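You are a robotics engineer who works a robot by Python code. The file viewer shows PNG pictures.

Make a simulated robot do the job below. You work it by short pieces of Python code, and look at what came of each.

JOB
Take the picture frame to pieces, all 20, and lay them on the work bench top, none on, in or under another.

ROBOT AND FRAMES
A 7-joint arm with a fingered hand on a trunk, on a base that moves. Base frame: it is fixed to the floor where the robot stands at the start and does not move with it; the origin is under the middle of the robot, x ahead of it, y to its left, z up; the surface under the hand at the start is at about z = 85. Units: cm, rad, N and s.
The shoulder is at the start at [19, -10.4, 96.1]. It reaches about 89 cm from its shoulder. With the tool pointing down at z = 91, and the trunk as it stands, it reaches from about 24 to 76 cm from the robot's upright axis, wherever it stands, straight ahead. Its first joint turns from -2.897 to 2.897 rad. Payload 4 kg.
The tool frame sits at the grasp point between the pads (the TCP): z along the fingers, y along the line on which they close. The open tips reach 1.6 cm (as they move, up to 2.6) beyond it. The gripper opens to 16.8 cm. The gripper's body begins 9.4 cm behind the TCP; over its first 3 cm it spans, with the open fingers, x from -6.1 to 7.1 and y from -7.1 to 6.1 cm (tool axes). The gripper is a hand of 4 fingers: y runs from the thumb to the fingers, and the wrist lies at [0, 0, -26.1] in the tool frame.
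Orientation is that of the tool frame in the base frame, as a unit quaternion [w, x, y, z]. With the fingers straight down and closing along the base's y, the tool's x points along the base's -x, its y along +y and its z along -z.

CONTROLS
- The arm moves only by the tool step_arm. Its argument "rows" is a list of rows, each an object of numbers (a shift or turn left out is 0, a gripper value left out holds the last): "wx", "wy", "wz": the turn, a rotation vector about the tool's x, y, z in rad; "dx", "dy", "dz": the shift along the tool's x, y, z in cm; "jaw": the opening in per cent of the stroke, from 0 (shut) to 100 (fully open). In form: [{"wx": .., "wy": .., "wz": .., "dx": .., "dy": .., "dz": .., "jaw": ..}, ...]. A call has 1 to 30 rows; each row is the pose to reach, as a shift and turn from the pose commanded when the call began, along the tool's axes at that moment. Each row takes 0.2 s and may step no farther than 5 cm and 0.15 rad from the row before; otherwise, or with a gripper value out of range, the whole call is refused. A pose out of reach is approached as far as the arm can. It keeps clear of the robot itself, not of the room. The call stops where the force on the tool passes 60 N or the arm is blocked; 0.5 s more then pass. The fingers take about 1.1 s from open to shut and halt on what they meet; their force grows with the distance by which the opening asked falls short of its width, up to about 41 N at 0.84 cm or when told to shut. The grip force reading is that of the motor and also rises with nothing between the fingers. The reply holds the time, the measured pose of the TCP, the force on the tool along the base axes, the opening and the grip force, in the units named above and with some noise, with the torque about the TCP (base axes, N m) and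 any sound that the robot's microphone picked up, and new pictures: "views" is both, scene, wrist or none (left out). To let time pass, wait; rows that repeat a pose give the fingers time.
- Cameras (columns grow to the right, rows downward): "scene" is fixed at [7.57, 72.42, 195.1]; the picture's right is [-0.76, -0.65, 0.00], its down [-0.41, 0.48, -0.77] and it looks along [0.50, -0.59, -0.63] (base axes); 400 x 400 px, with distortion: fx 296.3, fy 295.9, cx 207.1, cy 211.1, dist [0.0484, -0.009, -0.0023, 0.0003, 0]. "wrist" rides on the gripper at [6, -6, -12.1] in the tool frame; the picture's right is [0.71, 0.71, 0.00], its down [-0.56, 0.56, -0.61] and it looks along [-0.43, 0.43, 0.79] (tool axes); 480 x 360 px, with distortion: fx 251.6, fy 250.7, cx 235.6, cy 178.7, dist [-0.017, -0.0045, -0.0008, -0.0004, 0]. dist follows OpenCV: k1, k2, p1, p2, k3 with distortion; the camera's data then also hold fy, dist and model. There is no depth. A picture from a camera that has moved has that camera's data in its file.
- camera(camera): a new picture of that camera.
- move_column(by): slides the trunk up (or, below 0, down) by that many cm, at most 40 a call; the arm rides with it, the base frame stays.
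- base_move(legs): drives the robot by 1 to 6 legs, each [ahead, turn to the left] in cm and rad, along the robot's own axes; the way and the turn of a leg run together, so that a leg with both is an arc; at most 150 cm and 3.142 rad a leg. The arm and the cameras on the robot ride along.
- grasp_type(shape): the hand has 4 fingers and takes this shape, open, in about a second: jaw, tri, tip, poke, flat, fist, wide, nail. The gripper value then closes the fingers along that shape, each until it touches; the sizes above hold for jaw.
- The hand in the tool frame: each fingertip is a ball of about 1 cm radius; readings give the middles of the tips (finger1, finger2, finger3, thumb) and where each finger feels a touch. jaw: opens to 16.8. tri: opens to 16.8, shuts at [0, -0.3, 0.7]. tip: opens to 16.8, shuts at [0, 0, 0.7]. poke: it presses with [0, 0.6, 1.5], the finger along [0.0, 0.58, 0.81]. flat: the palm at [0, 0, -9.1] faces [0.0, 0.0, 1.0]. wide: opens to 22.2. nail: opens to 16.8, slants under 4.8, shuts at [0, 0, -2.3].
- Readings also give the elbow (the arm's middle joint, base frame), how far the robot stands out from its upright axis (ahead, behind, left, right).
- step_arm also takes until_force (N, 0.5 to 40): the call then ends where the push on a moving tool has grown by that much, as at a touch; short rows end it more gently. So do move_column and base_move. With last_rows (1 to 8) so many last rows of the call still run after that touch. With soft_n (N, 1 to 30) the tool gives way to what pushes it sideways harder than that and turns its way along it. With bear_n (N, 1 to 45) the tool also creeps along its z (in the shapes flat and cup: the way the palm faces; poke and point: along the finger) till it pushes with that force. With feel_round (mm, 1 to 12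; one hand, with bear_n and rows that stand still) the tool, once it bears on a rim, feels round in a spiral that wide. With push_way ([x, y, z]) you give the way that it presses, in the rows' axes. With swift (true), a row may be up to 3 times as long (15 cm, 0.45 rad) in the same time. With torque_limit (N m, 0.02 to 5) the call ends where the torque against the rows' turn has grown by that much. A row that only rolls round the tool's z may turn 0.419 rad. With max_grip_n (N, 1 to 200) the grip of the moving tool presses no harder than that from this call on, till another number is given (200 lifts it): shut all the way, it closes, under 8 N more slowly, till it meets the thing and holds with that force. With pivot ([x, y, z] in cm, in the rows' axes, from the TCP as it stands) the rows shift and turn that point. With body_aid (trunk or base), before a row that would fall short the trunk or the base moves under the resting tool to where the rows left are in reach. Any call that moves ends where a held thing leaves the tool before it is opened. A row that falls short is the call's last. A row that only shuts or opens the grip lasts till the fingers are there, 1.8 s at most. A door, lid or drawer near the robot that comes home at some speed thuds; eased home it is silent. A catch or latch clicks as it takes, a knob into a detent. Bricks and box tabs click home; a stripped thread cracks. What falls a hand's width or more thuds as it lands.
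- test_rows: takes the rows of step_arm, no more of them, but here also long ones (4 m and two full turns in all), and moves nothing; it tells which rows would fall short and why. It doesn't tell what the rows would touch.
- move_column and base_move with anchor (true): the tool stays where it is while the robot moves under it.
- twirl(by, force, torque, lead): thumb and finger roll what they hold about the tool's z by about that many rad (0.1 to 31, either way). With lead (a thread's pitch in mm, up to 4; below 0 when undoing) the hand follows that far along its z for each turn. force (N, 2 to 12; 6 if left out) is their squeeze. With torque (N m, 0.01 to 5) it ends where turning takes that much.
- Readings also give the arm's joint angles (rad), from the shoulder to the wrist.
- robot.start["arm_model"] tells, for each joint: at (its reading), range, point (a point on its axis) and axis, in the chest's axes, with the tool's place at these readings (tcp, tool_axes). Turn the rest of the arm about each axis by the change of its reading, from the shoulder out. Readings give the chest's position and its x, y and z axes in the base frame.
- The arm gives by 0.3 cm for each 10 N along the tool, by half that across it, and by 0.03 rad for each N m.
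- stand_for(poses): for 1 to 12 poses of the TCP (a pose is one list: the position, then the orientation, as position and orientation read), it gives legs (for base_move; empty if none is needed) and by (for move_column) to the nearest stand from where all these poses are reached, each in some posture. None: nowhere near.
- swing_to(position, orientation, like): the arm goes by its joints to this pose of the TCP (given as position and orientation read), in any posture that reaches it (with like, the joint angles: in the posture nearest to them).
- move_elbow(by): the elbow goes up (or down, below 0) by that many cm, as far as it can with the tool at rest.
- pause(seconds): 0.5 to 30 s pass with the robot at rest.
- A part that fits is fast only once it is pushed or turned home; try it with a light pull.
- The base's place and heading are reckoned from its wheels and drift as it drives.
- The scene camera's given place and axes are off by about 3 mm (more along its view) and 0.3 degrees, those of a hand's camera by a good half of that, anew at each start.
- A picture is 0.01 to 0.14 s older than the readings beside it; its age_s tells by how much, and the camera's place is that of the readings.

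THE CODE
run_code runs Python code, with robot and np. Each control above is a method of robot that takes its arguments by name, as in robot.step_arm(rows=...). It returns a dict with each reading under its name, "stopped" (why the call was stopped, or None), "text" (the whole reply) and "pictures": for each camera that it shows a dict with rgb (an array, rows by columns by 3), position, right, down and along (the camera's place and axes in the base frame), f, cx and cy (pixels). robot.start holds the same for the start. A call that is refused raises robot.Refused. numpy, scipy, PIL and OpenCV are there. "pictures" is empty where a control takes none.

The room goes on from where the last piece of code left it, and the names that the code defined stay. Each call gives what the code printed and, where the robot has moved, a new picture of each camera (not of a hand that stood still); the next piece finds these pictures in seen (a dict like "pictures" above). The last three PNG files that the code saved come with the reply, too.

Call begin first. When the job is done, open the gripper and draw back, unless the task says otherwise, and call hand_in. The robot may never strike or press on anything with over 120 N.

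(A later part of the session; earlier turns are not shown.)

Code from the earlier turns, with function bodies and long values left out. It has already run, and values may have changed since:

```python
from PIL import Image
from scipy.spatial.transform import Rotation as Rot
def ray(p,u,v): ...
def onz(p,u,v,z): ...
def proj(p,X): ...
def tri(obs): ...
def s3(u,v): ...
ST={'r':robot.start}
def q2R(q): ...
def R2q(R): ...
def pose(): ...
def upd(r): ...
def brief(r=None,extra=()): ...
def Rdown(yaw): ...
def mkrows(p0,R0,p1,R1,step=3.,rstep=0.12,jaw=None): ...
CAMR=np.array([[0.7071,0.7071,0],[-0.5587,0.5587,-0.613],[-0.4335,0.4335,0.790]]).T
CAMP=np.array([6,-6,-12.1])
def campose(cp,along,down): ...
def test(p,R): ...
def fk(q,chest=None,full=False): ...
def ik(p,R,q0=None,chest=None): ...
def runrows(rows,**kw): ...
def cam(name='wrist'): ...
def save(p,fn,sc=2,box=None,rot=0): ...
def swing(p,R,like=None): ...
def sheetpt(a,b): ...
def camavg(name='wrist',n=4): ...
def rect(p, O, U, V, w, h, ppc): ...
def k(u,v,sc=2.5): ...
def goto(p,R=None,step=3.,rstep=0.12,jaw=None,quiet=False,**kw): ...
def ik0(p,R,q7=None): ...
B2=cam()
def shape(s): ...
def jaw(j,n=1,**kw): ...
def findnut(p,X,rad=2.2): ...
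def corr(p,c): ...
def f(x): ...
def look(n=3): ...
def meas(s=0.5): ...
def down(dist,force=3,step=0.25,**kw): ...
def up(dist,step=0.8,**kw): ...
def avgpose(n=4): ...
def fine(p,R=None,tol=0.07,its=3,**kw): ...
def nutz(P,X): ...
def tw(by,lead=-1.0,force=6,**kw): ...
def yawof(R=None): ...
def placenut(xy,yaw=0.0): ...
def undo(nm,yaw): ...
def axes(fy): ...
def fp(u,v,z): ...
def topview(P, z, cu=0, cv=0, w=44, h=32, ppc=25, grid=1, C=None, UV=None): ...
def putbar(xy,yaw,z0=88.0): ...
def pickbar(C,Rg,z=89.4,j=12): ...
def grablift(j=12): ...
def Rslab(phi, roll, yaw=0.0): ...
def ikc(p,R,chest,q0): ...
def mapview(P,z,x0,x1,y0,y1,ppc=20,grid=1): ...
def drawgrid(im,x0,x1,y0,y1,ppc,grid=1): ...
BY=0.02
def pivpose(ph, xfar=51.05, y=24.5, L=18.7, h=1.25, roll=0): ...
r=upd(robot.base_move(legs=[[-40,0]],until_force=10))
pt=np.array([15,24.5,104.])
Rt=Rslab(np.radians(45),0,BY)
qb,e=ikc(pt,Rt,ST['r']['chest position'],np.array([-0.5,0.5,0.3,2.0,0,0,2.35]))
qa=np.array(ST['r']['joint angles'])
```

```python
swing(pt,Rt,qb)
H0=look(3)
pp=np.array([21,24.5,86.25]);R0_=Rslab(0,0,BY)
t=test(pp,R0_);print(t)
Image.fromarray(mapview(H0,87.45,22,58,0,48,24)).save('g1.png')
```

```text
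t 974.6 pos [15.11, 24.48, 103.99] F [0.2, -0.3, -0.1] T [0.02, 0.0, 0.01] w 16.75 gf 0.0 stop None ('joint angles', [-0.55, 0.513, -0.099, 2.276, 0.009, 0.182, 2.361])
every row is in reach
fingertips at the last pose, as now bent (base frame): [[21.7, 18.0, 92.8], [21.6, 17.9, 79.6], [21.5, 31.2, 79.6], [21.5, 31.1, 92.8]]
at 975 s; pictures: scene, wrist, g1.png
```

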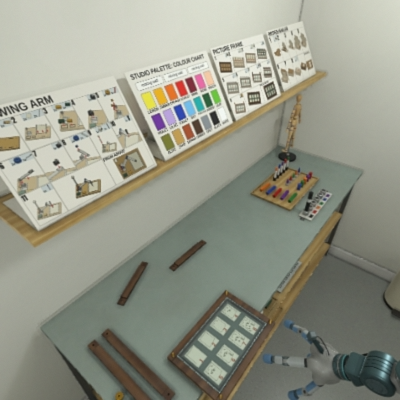

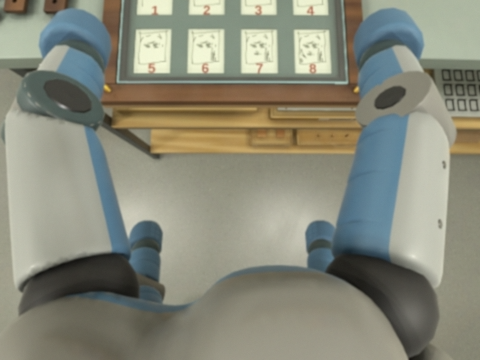

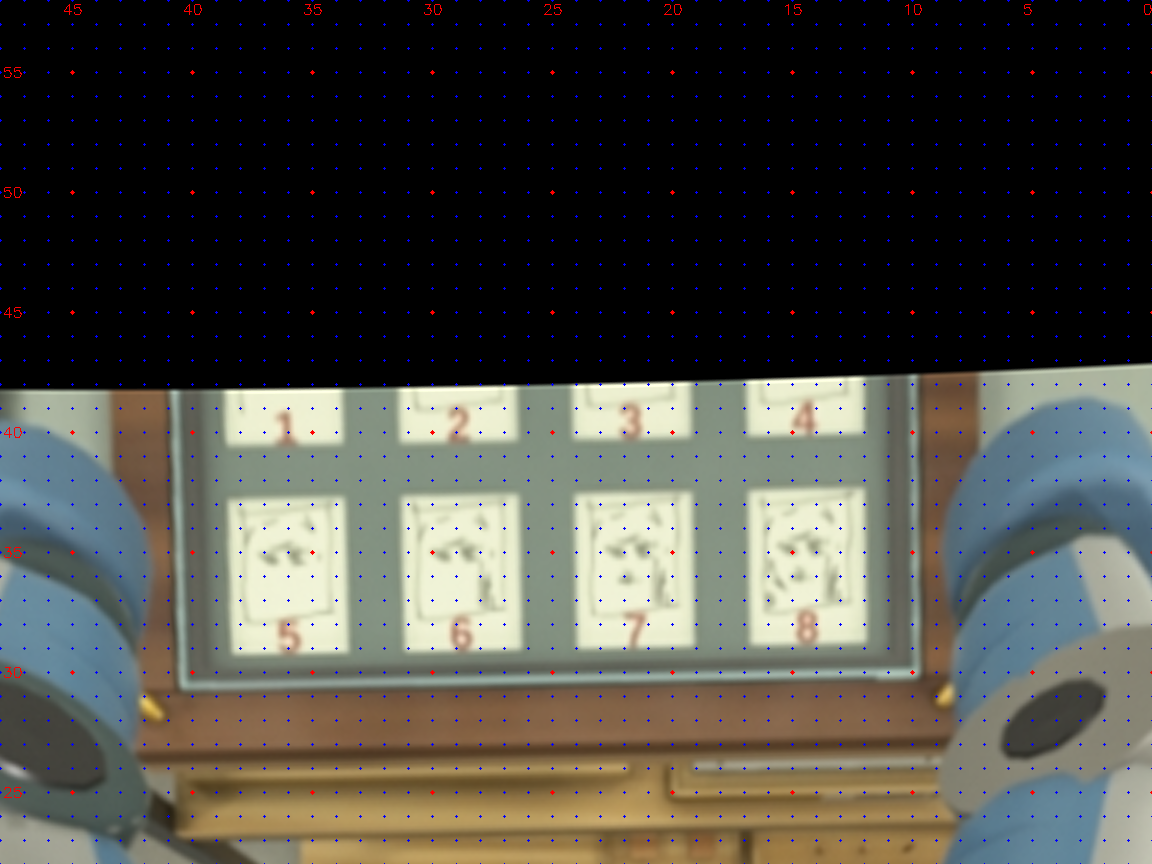

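```python
YC=25.25
goto([17,YC,92],Rslab(np.radians(10),0,BY),step=2)
goto([21,YC,86.25],R0_,step=1.5);jaw(48,2);brief(extra=['joint angles','fingertips'])
H1=look(3);save(H1,'h1.png',2.5)
```

```text
t 976.5 pos [16.95, 25.28, 92.08] F [0.2, 0.6, 0.2] T [0.0, 0.0, -0.03] w 16.75 gf 0.1 stop None
t 977.9 pos [20.96, 25.4, 86.15] F [0.0, -0.6, -0.3] T [-0.01, 0.02, -0.04] w 16.75 gf 0.1 stop None
t 980.0 pos [20.96, 25.24, 86.23] F [0.1, -0.4, -0.7] T [-0.01, 0.02, -0.03] w 7.85 gf 0.1 stop None ('joint angles', [-0.571, 0.536, 1.225, 2.073, -0.044, -1.733, 2.314]) ('fingertips', [[4.98, 0.04, 0.73], [-0.06, 4.87, 0.76], [-4.84, 0.01, 0.77], [0.03, -4.96, 0.76]])
at 980 s; pictures: scene, wrist, h1.png
```

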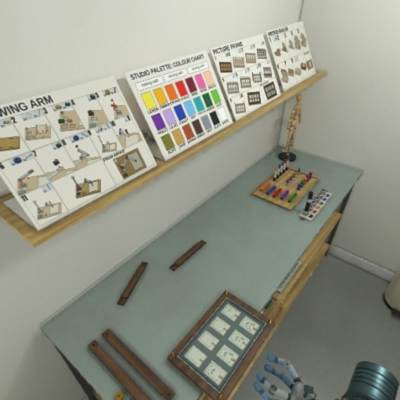

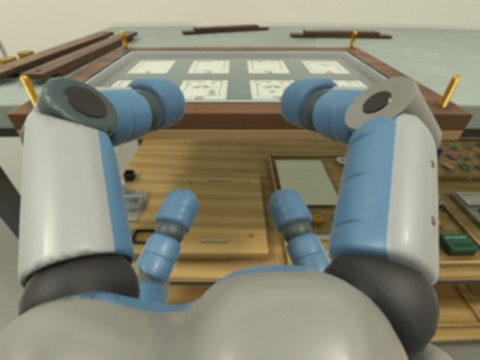

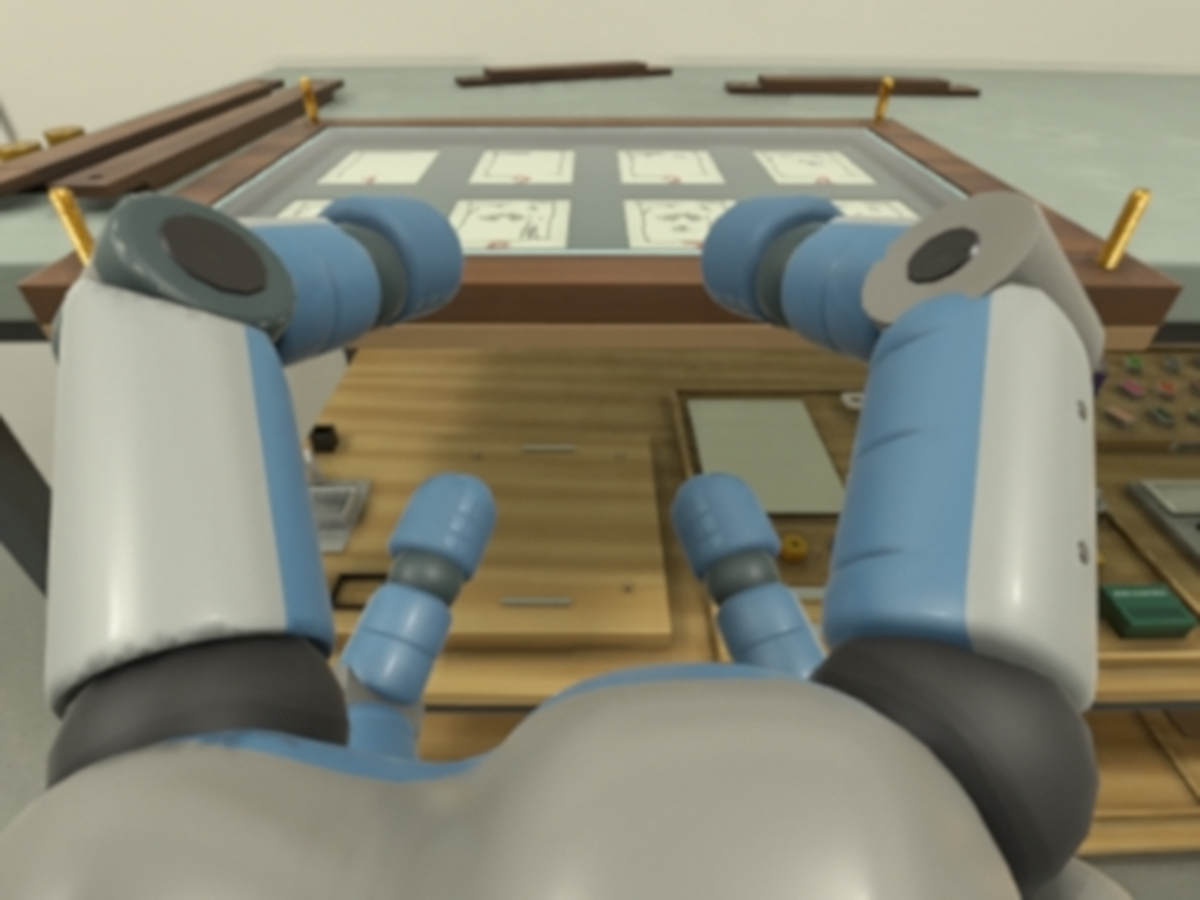

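```python
r=goto([32.4,YC,86.25],R0_,step=0.5,until_force=3)
print(avgpose()[0])
if not r['stopped']:
    r=jaw(0,5,max_grip_n=20);brief(r,['touch','fingertips'])
    r=meas(1);brief(r,['mean force','touch','fingertips'])
H2=look(3);save(H2,'h1.png',2.5)
```

```text
t 985.1 pos [32.43, 25.19, 86.08] F [-0.2, -0.1, -0.3] T [-0.01, 0.0, -0.01] w 8.01 gf 0.0 stop None
[32.42 25.18 86.09]
t 989.1 pos [32.43, 25.32, 86.21] F [3.0, 1.0, -0.6] T [0.01, 0.0, 0.0] w 3.32 gf 19.9 stop None ('touch', [[2.05, 0.49, 0.65], [0.41, 2.11, 0.56], [-2.14, -0.4, 0.57], [-0.35, -2.04, 0.53]]) ('fingertips', [[2.41, -0.01, 0.59], [-0.01, 2.45, 0.63], [-2.48, 0.04, 0.63], [0.01, -2.44, 0.62]])
t 990.1 pos [32.43, 25.32, 86.21] F [3.4, 0.9, -0.2] T [0.09, 0.03, 0.0] w 3.32 gf 19.6 stop None ('mean force', [2.39, 0.37, 0.35]) ('touch', [[2.07, 0.45, 0.67], [0.44, 2.09, 0.61], [-2.02, -0.39, 0.62], [-0.32, -1.99, 0.57]]) ('fingertips', [[2.41, -0.01, 0.59], [-0.01, 2.45, 0.63], [-2.48, 0.04, 0.63], [0.01, -2.44, 0.62]])
at 990 s; pictures: scene, wrist, h1.png
```

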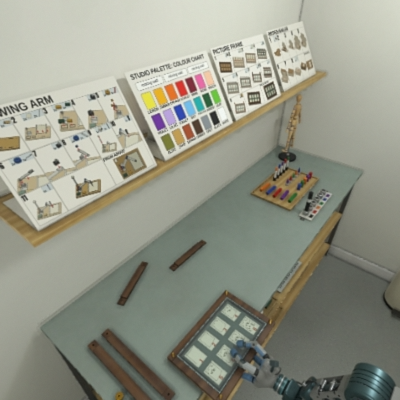

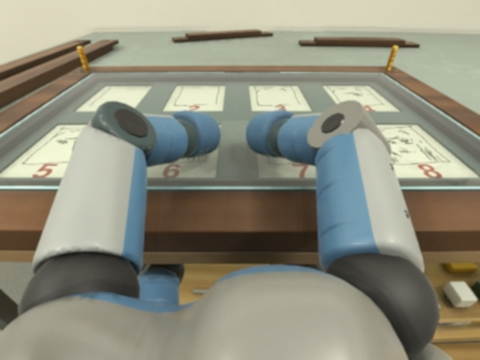

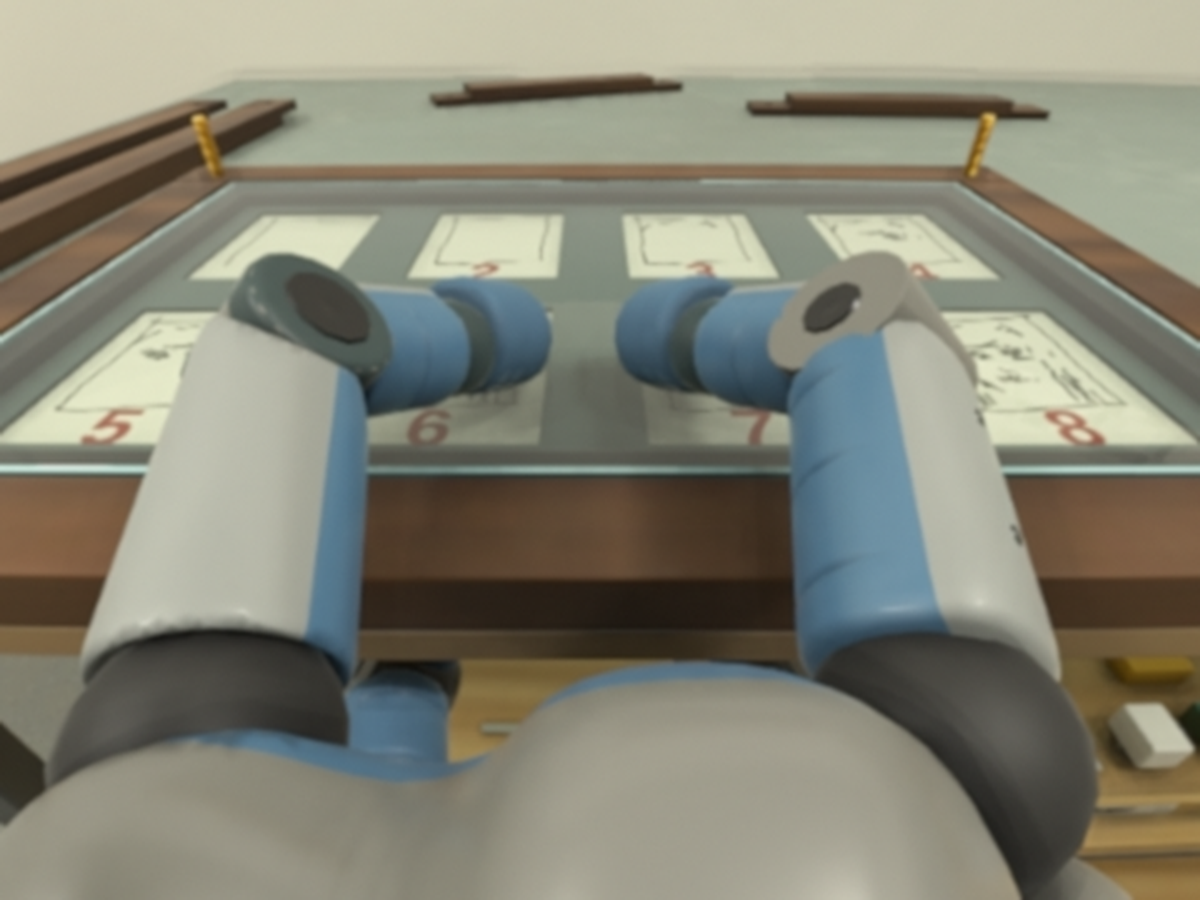

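```python
r=jaw(0,4,max_grip_n=41);brief(r,['touch','fingertips'])
def pivot_to(ph0,ph1,xfar,y,L,h,roll=0,dstep=1.5,**kw):
    # rows along the arc; relative to the nominal start pose so no jump is made
    n=int(np.ceil(abs(ph1-ph0)/dstep));done=0
    while done<n:
        m=min(30,n-done)
        a0=ph0+(ph1-ph0)*done/n
        p0,R0=pivpose(np.radians(a0),xfar,y,L,h,roll);rows=[]
        for i in range(1,m+1):
            p,R=pivpose(np.radians(ph0+(ph1-ph0)*(done+i)/n),xfar,y,L,h,roll)
            d=R0.T@(p-p0);w=Rot.from_matrix(R0.T@R).as_rotvec()
            rows.append(dict(dx=float(d[0]),dy=float(d[1]),dz=float(d[2]),wx=float(w[0]),wy=float(w[1]),wz=float(w[2])))
        r=runrows(rows,**kw);done+=m
        if r['stopped'] or 'short' in r['text'] or 'sound' in r['text']: print(r['text']);break
    return r
r=pivot_to(0,6,51.05,YC,18.65,1.25,dstep=0.6)
r=meas(1.5);brief(r,['mean force','touch','fingertips'])
```

```text
t 991.0 pos [32.46, 25.32, 86.21] F [2.8, 0.4, -0.7] T [0.04, 0.04, -0.06] w 3.36 gf 40.6 stop None ('touch', [[1.82, 0.41, 0.62], [0.38, 2.01, 0.6], [-2.03, -0.42, 0.61], [-0.41, -1.94, 0.48]]) ('fingertips', [[2.38, -0.01, 0.58], [0.01, 2.4, 0.67], [-2.37, 0.04, 0.64], [0.03, -2.31, 0.52]])
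t 994.9 pos [32.71, 25.27, 87.95] F [-1.1, 1.0, -7.7] T [0.05, 0.16, 0.02] w 3.38 gf 41.0 stop None ('mean force', [-1.66, 0.44, -7.8]) ('touch', [[1.99, 0.41, 0.55], [0.31, 2.03, 0.62], [-1.98, -0.45, 0.6], [-0.38, -1.95, 0.54]]) ('fingertips', [[2.31, -0.01, 0.48], [0.01, 2.4, 0.67], [-2.42, -0.08, 0.65], [0.03, -2.31, 0.52]])
at 995 s; pictures: scene, wrist
```

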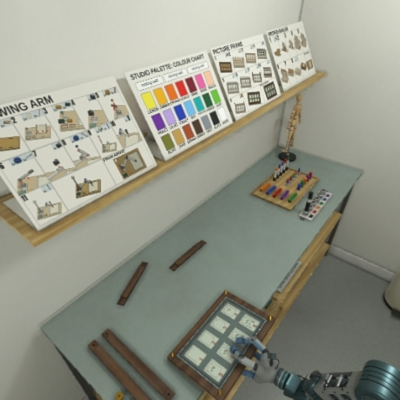

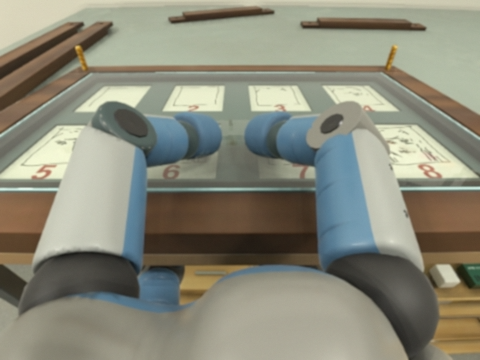

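```python
r=pivot_to(6,48,51.05,YC,18.65,1.25,dstep=1.0)
r=meas(1);brief(r,['mean force','touch','joint angles'])
print(pivpose(np.radians(48),51.05,YC,18.65,1.25)[0],np.degrees(np.arcsin(-pose()[1][2,2])))
```

```text
t 1006.2 pos [39.49, 25.09, 99.52] F [-0.2, 0.2, -10.0] T [0.07, 0.3, 0.0] w 3.31 gf 41.0 stop None ('mean force', [-0.14, 0.08, -9.15]) ('touch', [[1.91, 0.42, 0.54], [0.37, 2.0, 0.53], [-2.0, -0.39, 0.61], [-0.44, -1.87, 0.54]]) ('joint angles', [-0.414, 0.337, 0.871, 0.981, 0.038, 0.557, 2.374])
[39.5  25.25 99.7 ] 47.93600899457027
at 1006 s; pictures: scene, wrist
```

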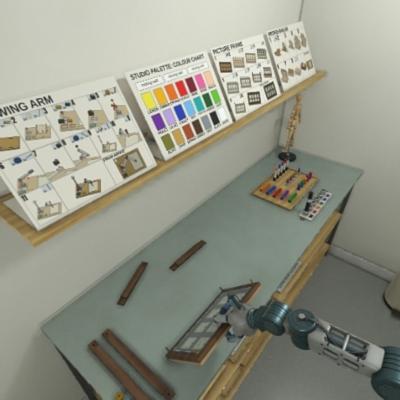

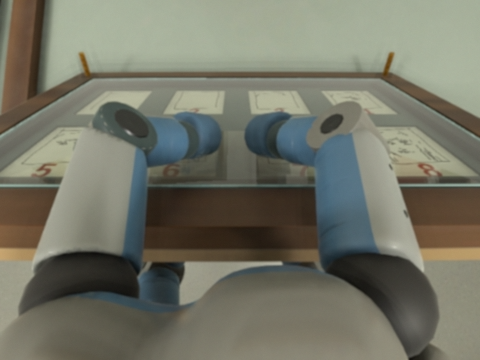

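```python
H3=look(4);save(H3,'h1.png',3,box=(0,20,480,280))
S=camavg('scene',4);save(S,'s.png',8,box=(150,265,290,385))
```

```text
at 1006 s; pictures: h1.png, s.png
```

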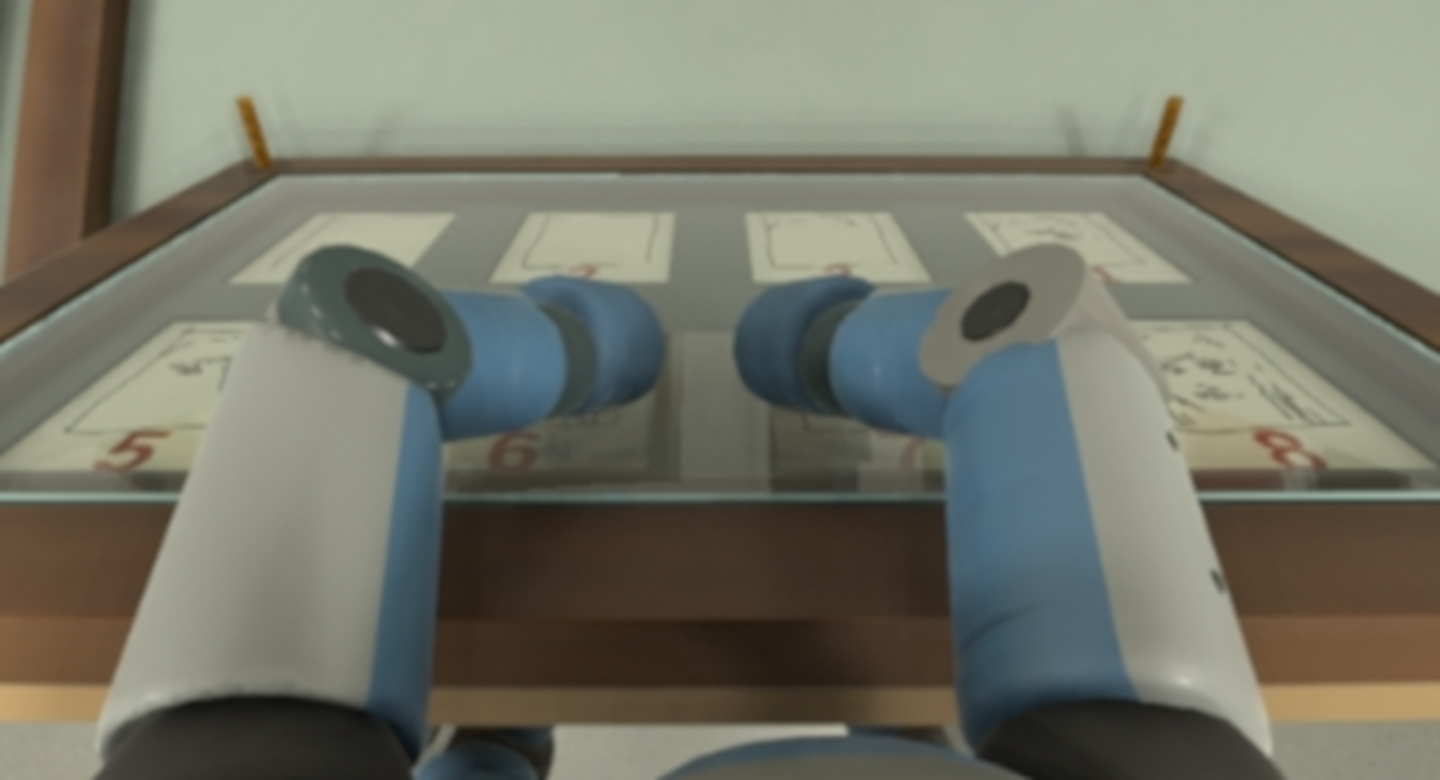

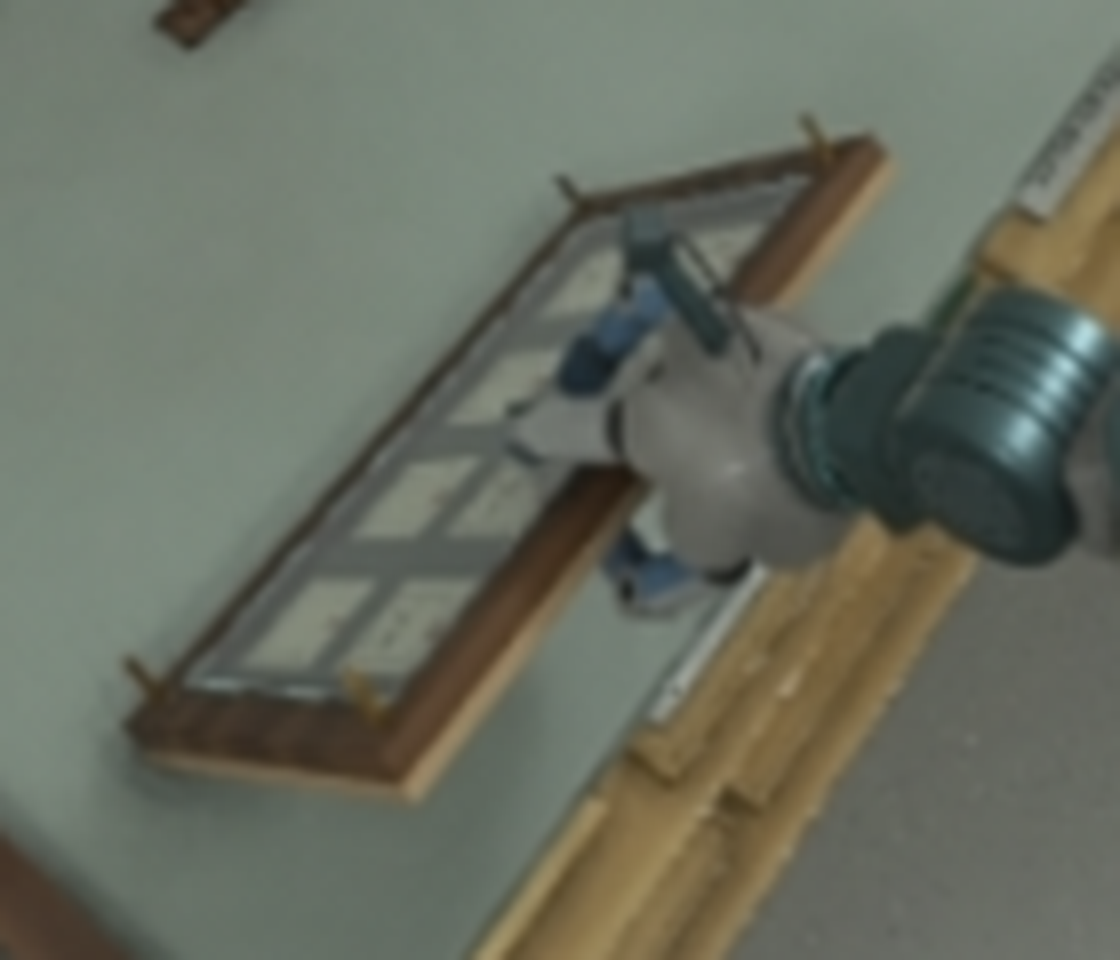

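```python
r=upd(robot.base_move(legs=[[20,0]],anchor=True));brief(r,['robot x, y, heading','joint angles'])
if not r['stopped']:
    r=pivot_to(48,70,51.05,YC,18.65,1.25,dstep=1.2);brief(r,['joint angles','touch'])
```

```text
t 1011.5 pos [39.59, 25.27, 99.64] F [-0.5, 0.9, -9.0] T [0.1, 0.19, 0.01] w 3.29 gf 40.7 stop None ('robot x, y, heading', [-29.82, 14.85, -0.005]) ('joint angles', [-0.684, 0.693, 0.197, 2.059, -0.028, 0.15, 2.334])
t 1015.8 pos [45.78, 25.15, 102.98] F [0.4, 0.0, -11.3] T [0.0, 0.25, -0.02] w 3.28 gf 41.2 stop None ('joint angles', [-0.468, 0.396, 0.567, 1.203, 0.019, 1.018, 2.384]) ('touch', [[1.88, 0.44, 0.55], [0.47, 2.02, 0.59], [-1.97, -0.38, 0.52], [-0.45, -1.9, 0.5]])
at 1016 s; pictures: scene, wrist
```

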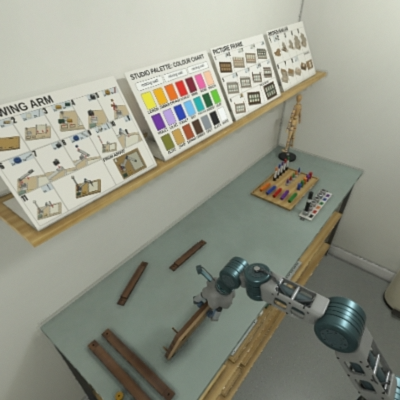

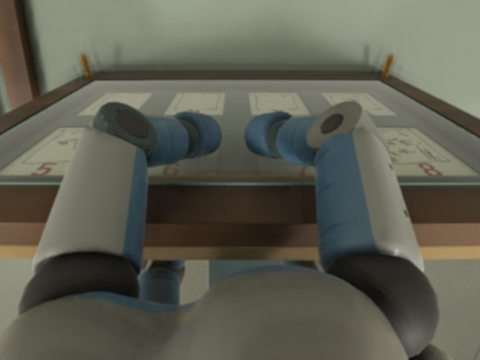

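```python
H4=look(4)
Image.fromarray(np.vstack([np.array(Image.fromarray(h['rgb'][45:115,40:440]).resize((1400,245),Image.LANCZOS)) for h in (H2,H3,H4)])).save('h1.png')
```

```text
at 1016 s; pictures: h1.png
```

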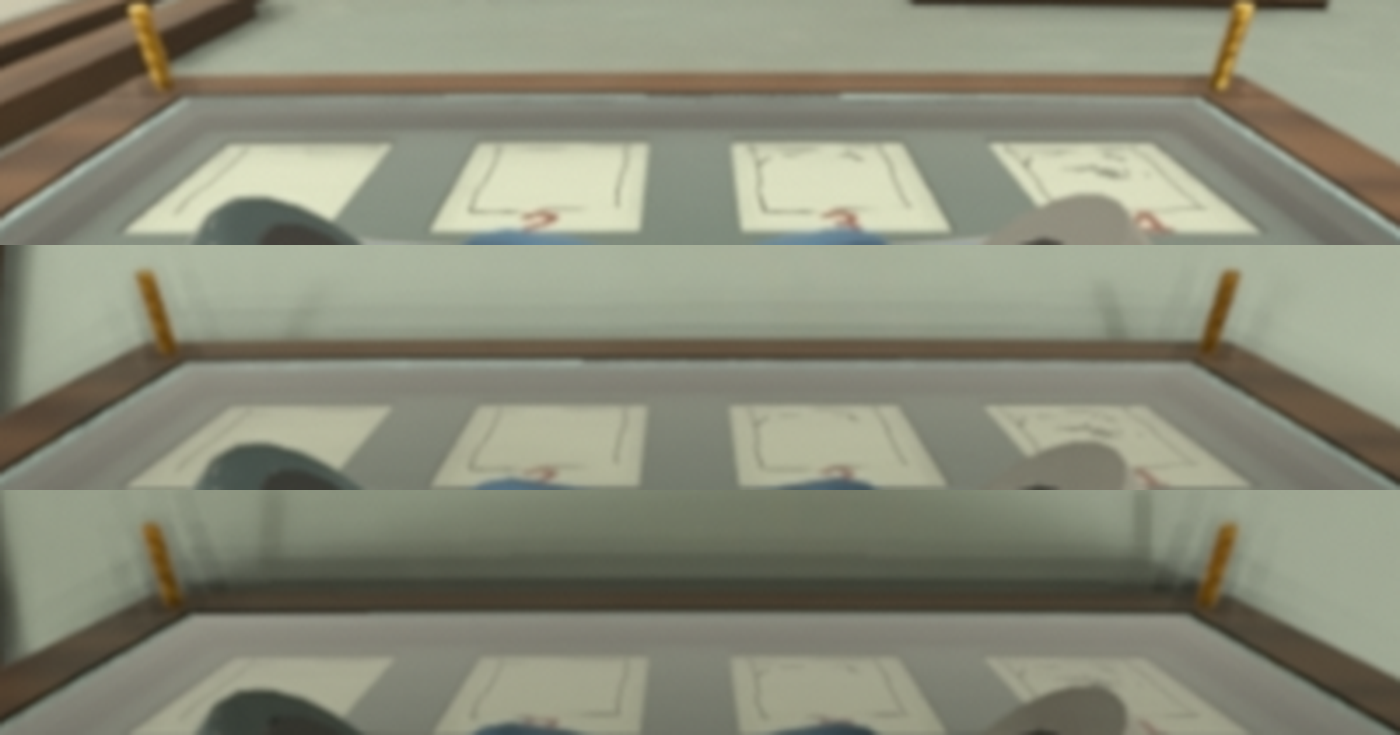

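```python
r=upd(robot.base_move(legs=[[13,0]],anchor=True));brief(r,['robot x, y, heading','joint angles'])
r=goto([45.8,YC,105.0],Rslab(np.radians(78),0,BY),step=0.4,rstep=0.025)
r=goto([45.8,YC,105.0],Rslab(np.radians(90),0,BY),step=0.4,rstep=0.025);brief(r,['joint angles','touch'])
rows=[dict(wz=-np.pi*(i+1)/30) for i in range(30)]
print(robot.test_rows(rows=rows)['text'])
```

```text
t 1019.8 pos [46.26, 25.16, 102.99] F [0.7, 0.5, -10.9] T [0.03, 0.22, 0.01] w 3.26 gf 40.9 stop None ('robot x, y, heading', [-16.83, 14.53, -0.008]) ('joint angles', [-0.618, 0.586, 0.11, 1.85, 0.002, 0.834, 2.36])
t 1021.5 pos [45.69, 25.29, 105.1] F [-0.6, 0.3, -11.5] T [0.05, 0.1, 0.01] w 3.26 gf 40.7 stop None
t 1024.6 pos [45.65, 25.25, 104.81] F [0.7, 0.0, -10.8] T [0.04, -0.03, -0.01] w 3.26 gf 40.9 stop None
t 1024.6 pos [45.65, 25.25, 104.81] F [0.7, 0.0, -10.8] T [0.04, -0.03, -0.01] w 3.26 gf 40.9 stop None ('joint angles', [-0.506, 0.428, 0.38, 1.367, 0.03, 1.395, 2.382]) ('touch', [[1.85, 0.47, 0.5], [0.41, 1.94, 0.61], [-2.01, -0.42, 0.64], [-0.35, -1.87, 0.66]])
every row is in reach
fingertips at the last pose, as now bent (base frame): [[44.1, 26.8, 104.4], [47.4, 27.0, 104.4], [47.5, 23.6, 104.4], [44.1, 23.6, 104.3]]
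at 1025 s; pictures: scene, wrist
```

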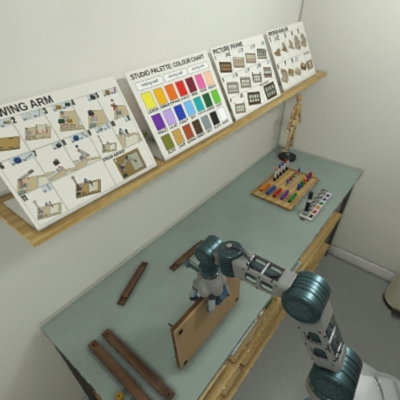

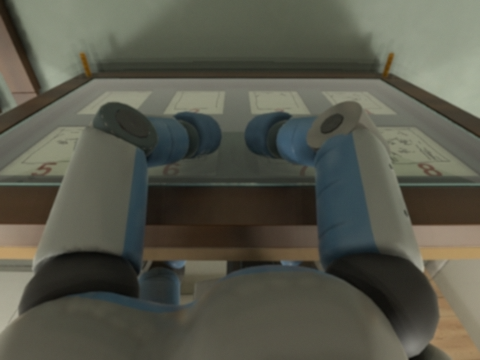

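```python
ss=lambda s: s*s*(3-2*s)
rows=[dict(wz=-np.pi*ss((i+1)/30)) for i in range(30)]
r=runrows(rows);brief(r,['joint angles','touch'])
H5=look(3)
Rn=Rslab(np.pi/2,-np.pi,BY);print(np.degrees(Rot.from_matrix(pose()[1].T@Rn).as_rotvec()))
def intool(P,u,v,plane_c):
    # intersect with slab plane at offset plane_c along camera side direction; return (depth z, lateral)
    d=ray(P,u,v);Rc=np.c_[P['right'],P['down'],P['along']];dt=CAMR@(Rc.T@d);c=np.array([1,-1,0])/np.sqrt(2)
    t=(plane_c-CAMP@c)/(dt@c);X=CAMP+t*dt;return X
save(H5,'h1.png',3,box=(0,20,480,280))
```

```text
t 1031.1 pos [45.71, 25.1, 104.9] F [0.7, -1.0, -11.4] T [-0.03, 0.02, 0.02] w 3.26 gf 41.2 stop None ('joint angles', [-0.094, -0.138, 0.347, 1.412, -0.002, 1.389, -0.576]) ('touch', [[1.87, 0.42, 0.47], [0.4, 1.93, 0.6], [-1.96, -0.35, 0.65], [-0.4, -1.89, 0.63]])
[-0.34 -0.23 -0.2 ]
at 1031 s; pictures: scene, wrist, h1.png
```

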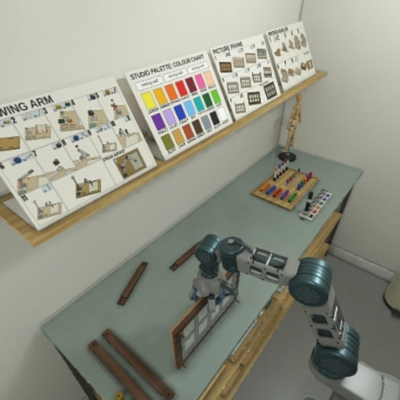

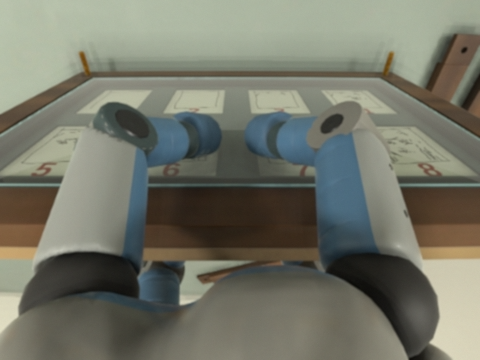

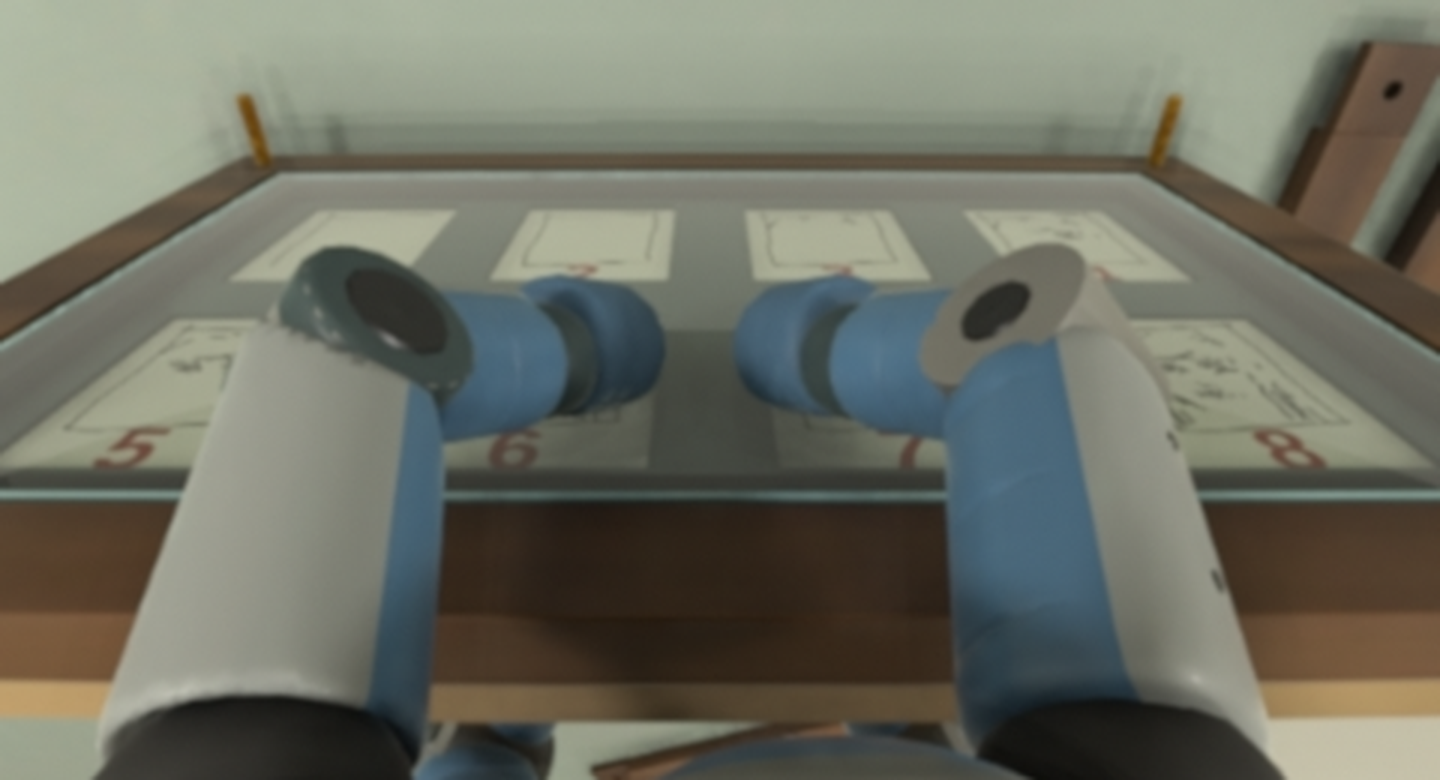

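```python
LL=18.9;XS=49.6
def invpose(ph,xs=None,y=None,L=None):
    xs=XS if xs is None else xs;y=YC if y is None else y;L=LL if L is None else L
    sw=np.arctan2(2.2,1.5)
    if ph<=sw: p=np.array([xs-(L-1.5)*np.cos(ph)+3.45*np.sin(ph),y,85+(L-1.5)*np.sin(ph)+3.45*np.cos(ph)])
    else:
        xc=xs+np.hypot(1.5,2.2);p=np.array([xc-L*np.cos(ph)+1.25*np.sin(ph),y,85+L*np.sin(ph)+1.25*np.cos(ph)])
    return p,Rslab(ph,-np.pi,BY)
def arc(fn,ph0,ph1,dstep=1.2,**kw):
    n=int(np.ceil(abs(ph1-ph0)/dstep));done=0
    while done<n:
        m=min(30,n-done)
        p0,R0=fn(np.radians(ph0+(ph1-ph0)*done/n));rows=[]
        for i in range(1,m+1):
            p,R=fn(np.radians(ph0+(ph1-ph0)*(done+i)/n))
            d=R0.T@(p-p0);w=Rot.from_matrix(R0.T@R).as_rotvec()
            rows.append(dict(dx=float(d[0]),dy=float(d[1]),dz=float(d[2]),wx=float(w[0]),wy=float(w[1]),wz=float(w[2])))
        r=runrows(rows,**kw);done+=m
        if r['stopped'] or 'short' in r['text'] or 'sound' in r['text']: print(r['text']);break
    return r
p,R=invpose(np.radians(76));print(p)
goto(p+[0,0,0.9],R,step=0.4,rstep=0.025)
goto(p,R,step=0.25);r=meas();brief(r,['mean force'])
r=arc(invpose,76,68);brief(r,['joint angles'])
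r=upd(robot.base_move(legs=[[-14,0]],anchor=True));brief(r,['robot x, y, heading','joint angles'])
r=arc(invpose,68,47);r=meas();brief(r,['mean force','joint angles']);print(invpose(np.radians(47))[0])
H6=look(3);save(H6,'h1.png',3,box=(0,20,480,280))
```

```text
[ 48.9   25.25 103.64]
t 1033.8 pos [48.81, 25.32, 104.54] F [0.9, -0.1, -11.1] T [0.0, 0.19, 0.01] w 3.26 gf 40.5 stop None
t 1035.8 pos [49.16, 25.27, 103.6] F [-0.3, 0.1, -11.8] T [-0.02, 0.17, 0.02] w 3.29 gf 41.2 stop None
t 1036.3 pos [49.16, 25.27, 103.61] F [-0.3, -0.2, -11.3] T [-0.03, 0.16, 0.0] w 3.29 gf 40.8 stop None ('mean force', [0.01, -0.03, -11.08])
t 1038.2 pos [46.47, 25.25, 102.99] F [0.2, -0.4, -10.7] T [0.02, 0.26, 0.02] w 3.3 gf 41.0 stop None ('joint angles', [-0.098, -0.232, 0.035, 1.953, 0.159, 0.775, -0.621])
t 1042.5 pos [46.34, 25.12, 102.88] F [-0.1, -0.2, -10.8] T [-0.03, 0.29, -0.03] w 3.31 gf 41.0 stop None ('robot x, y, heading', [-31.18, 14.76, -0.003]) ('joint angles', [-0.094, -0.131, 0.555, 1.234, 0.133, 0.965, -0.712])
t 1047.1 pos [40.31, 25.11, 100.09] F [-0.8, -1.0, -9.1] T [-0.05, 0.37, 0.0] w 3.3 gf 40.9 stop None ('mean force', [-0.57, -0.16, -9.1]) ('joint angles', [-0.089, -0.248, 0.161, 2.11, 0.211, 0.136, -0.59])
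[ 40.26  25.25 100.08]
at 1047 s; pictures: scene, wrist, h1.png
```

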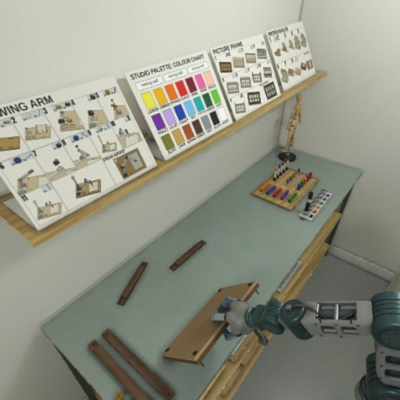

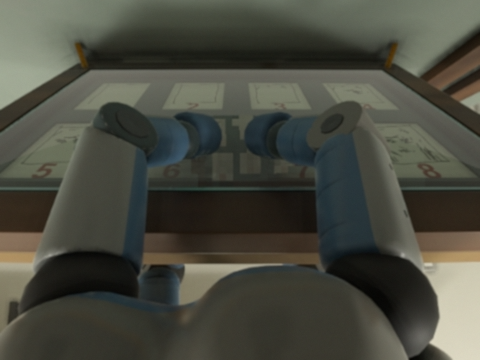

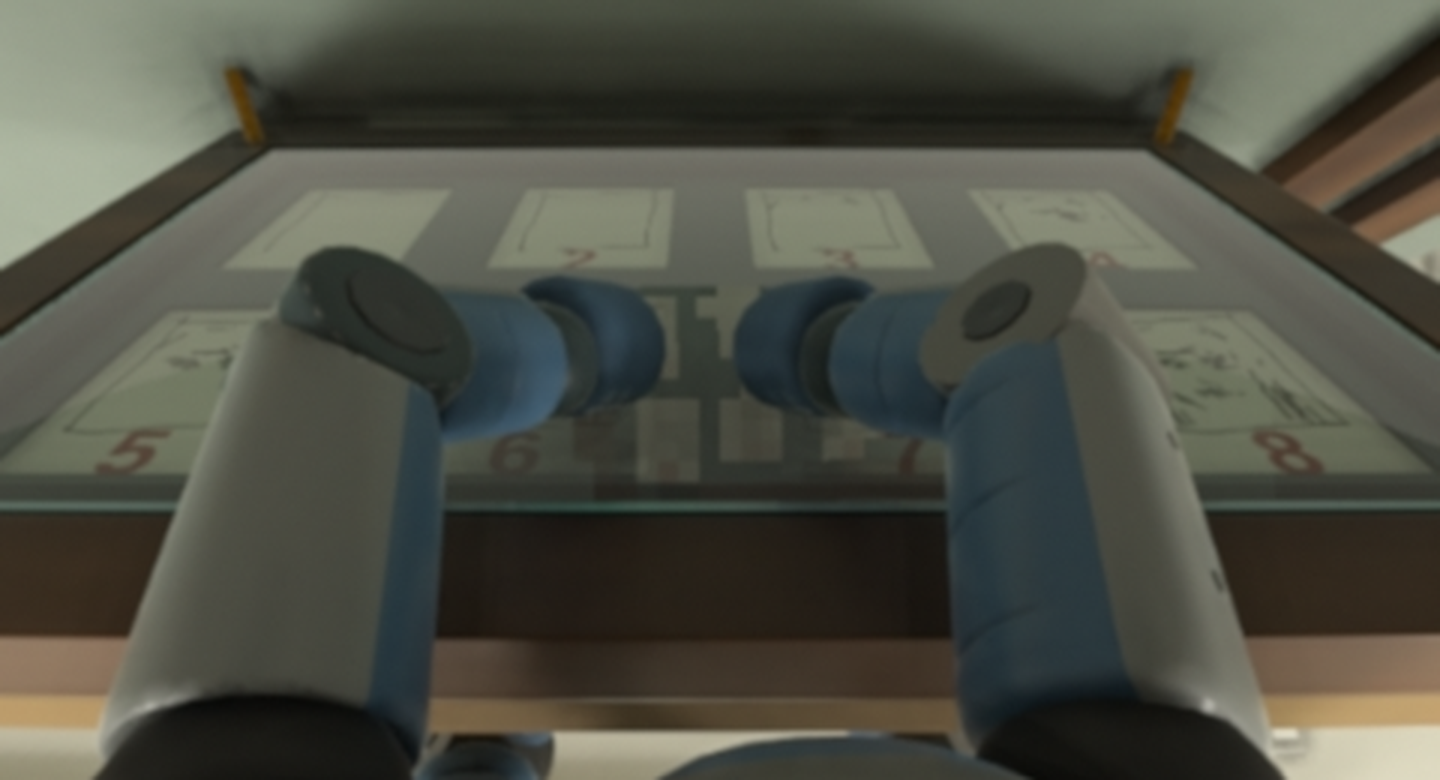

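```python
print(onz(H6,77.7,43,85.1),onz(H6,395,43,85.1))
r=upd(robot.base_move(legs=[[-20,0]],anchor=True));brief(r,['robot x, y, heading','joint angles'])
def arcrows(fn,ph0,ph1,n):
    p0,R0=fn(np.radians(ph0));rows=[]
    for i in range(1,n+1):
        p,R=fn(np.radians(ph0+(ph1-ph0)*i/n));d=R0.T@(p-p0);w=Rot.from_matrix(R0.T@R).as_rotvec()
        rows.append(dict(dx=float(d[0]),dy=float(d[1]),dz=float(d[2]),wx=float(w[0]),wy=float(w[1]),wz=float(w[2])))
    return rows
print(robot.test_rows(rows=arcrows(invpose,47,-9,28))['text'])
H6=look(2);print(onz(H6,77.7,43,85.1),onz(H6,395,43,85.1))
```

```text
[49.04  9.32 85.1 ] [48.28 42.08 85.1 ]
t 1052.5 pos [39.86, 25.18, 100.03] F [-1.0, 0.7, -7.4] T [-0.02, 0.25, -0.02] w 3.33 gf 41.1 stop None ('robot x, y, heading', [-51.24, 15.08, -0.008]) ('joint angles', [-0.098, -0.094, 0.892, 0.942, 0.131, 0.55, -0.737])
every row is in reach
fingertips at the last pose, as now bent (base frame): [[32.2, 26.8, 84.1], [31.8, 26.8, 87.3], [31.8, 23.4, 87.3], [32.4, 23.5, 84.1]]
[48.73  9.21 85.1 ] [47.86 41.97 85.1 ]
at 1052 s; pictures: scene, wrist
```

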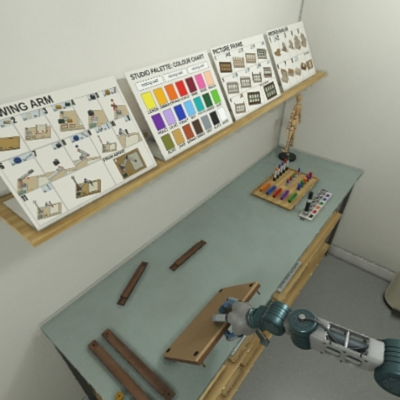

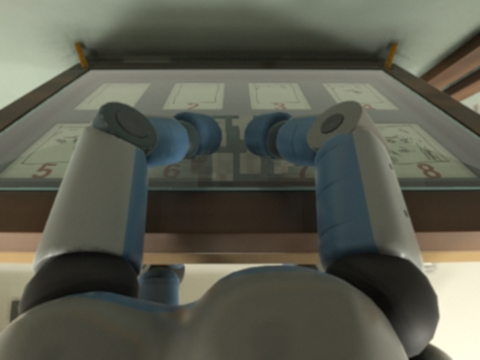

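```python
p,R=invpose(np.radians(42));goto(p,R,step=0.3,rstep=0.02)
r=arc(invpose,42,12,dstep=1.0);r=meas();brief(r,['mean force','joint angles','touch']);print(invpose(np.radians(12))[0])
H7=look(3);save(H7,'h1.png',3,box=(0,0,480,280))
```

```text
t 1054.0 pos [38.79, 25.25, 99.36] F [-0.5, -1.0, -8.5] T [-0.12, 0.26, -0.02] w 3.33 gf 40.9 stop None
t 1061.0 pos [33.31, 25.21, 91.94] F [-0.1, -0.4, -6.2] T [-0.14, -0.15, 0.0] w 3.34 gf 41.5 stop None ('mean force', [-0.72, -0.03, -5.42]) ('joint angles', [-0.155, -0.138, 0.941, 1.815, 0.442, -0.922, -0.368]) ('touch', [[1.95, 0.32, 0.49], [0.37, 1.94, 0.55], [-1.98, -0.33, 0.53], [-0.45, -1.85, 0.62]])
[33.3  25.25 91.99]
at 1061 s; pictures: scene, wrist, h1.png
```

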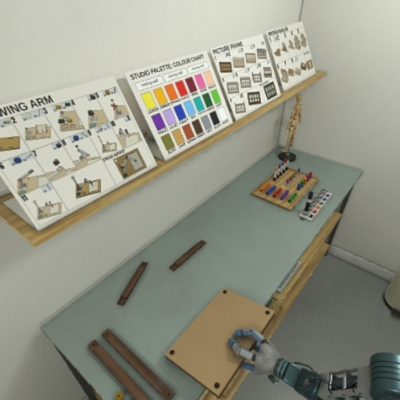

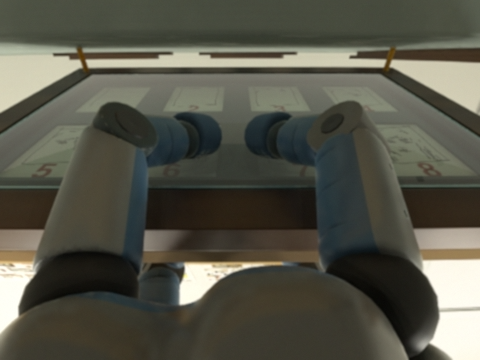

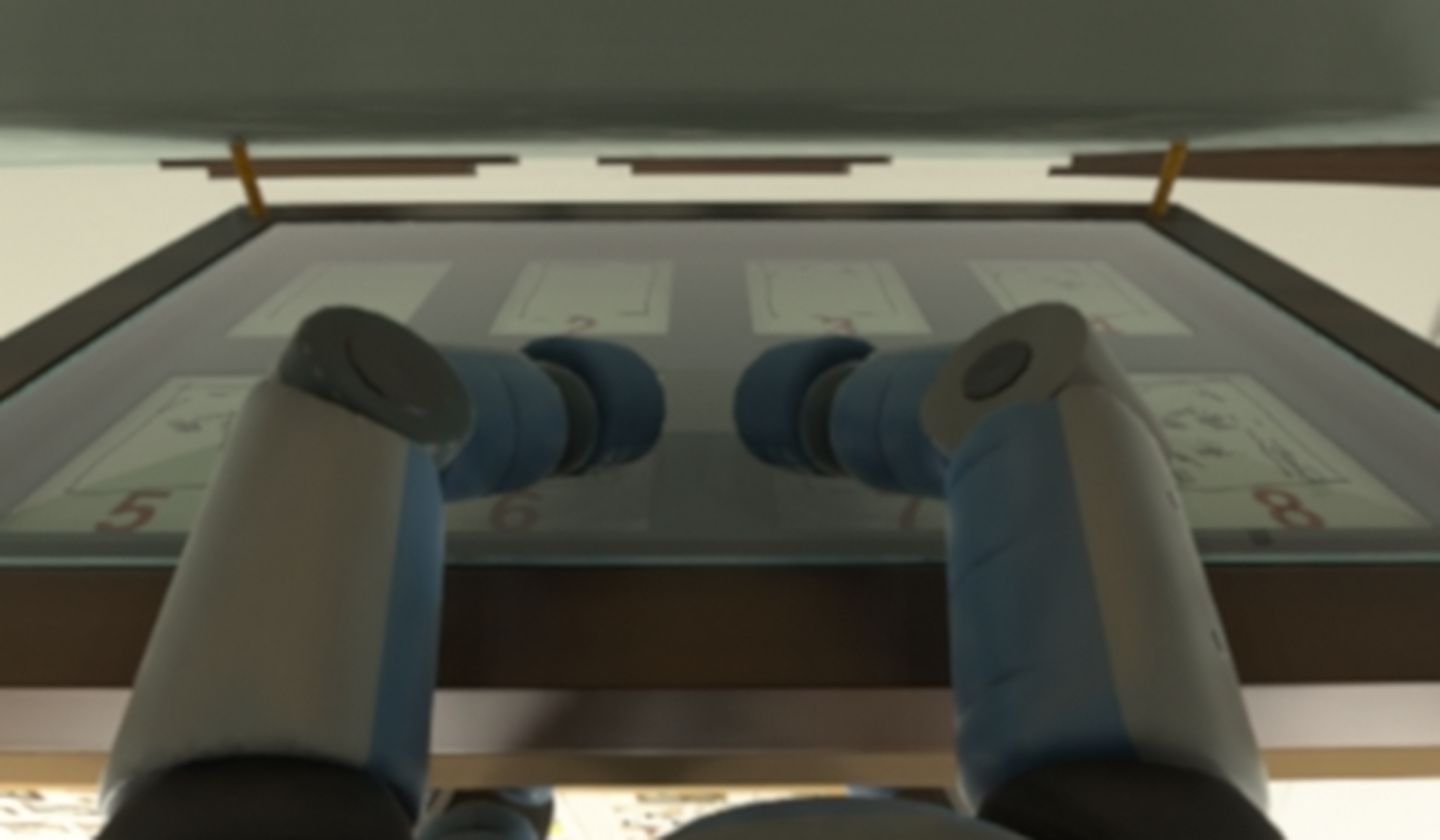

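```python
r=arc(invpose,12,0,dstep=1.0,until_force=5);r=meas();brief(r,['mean force','joint angles','touch']);print(invpose(0)[0])
H7=look(3);save(H7,'h1.png',3,box=(0,0,480,280))
```

```text
t 1064.4 pos [32.15, 25.16, 88.42] F [0.5, 0.0, -6.2] T [-0.06, -0.2, -0.05] w 3.35 gf 41.6 stop None ('mean force', [-0.04, 0.07, -5.89]) ('joint angles', [-0.426, 0.19, 1.274, 1.632, 0.735, -1.255, -0.075]) ('touch', [[1.88, 0.42, 0.43], [0.39, 2.01, 0.48], [-1.99, -0.47, 0.42], [-0.34, -1.93, 0.55]])
[32.2  25.25 88.45]
at 1064 s; pictures: scene, wrist, h1.png
```

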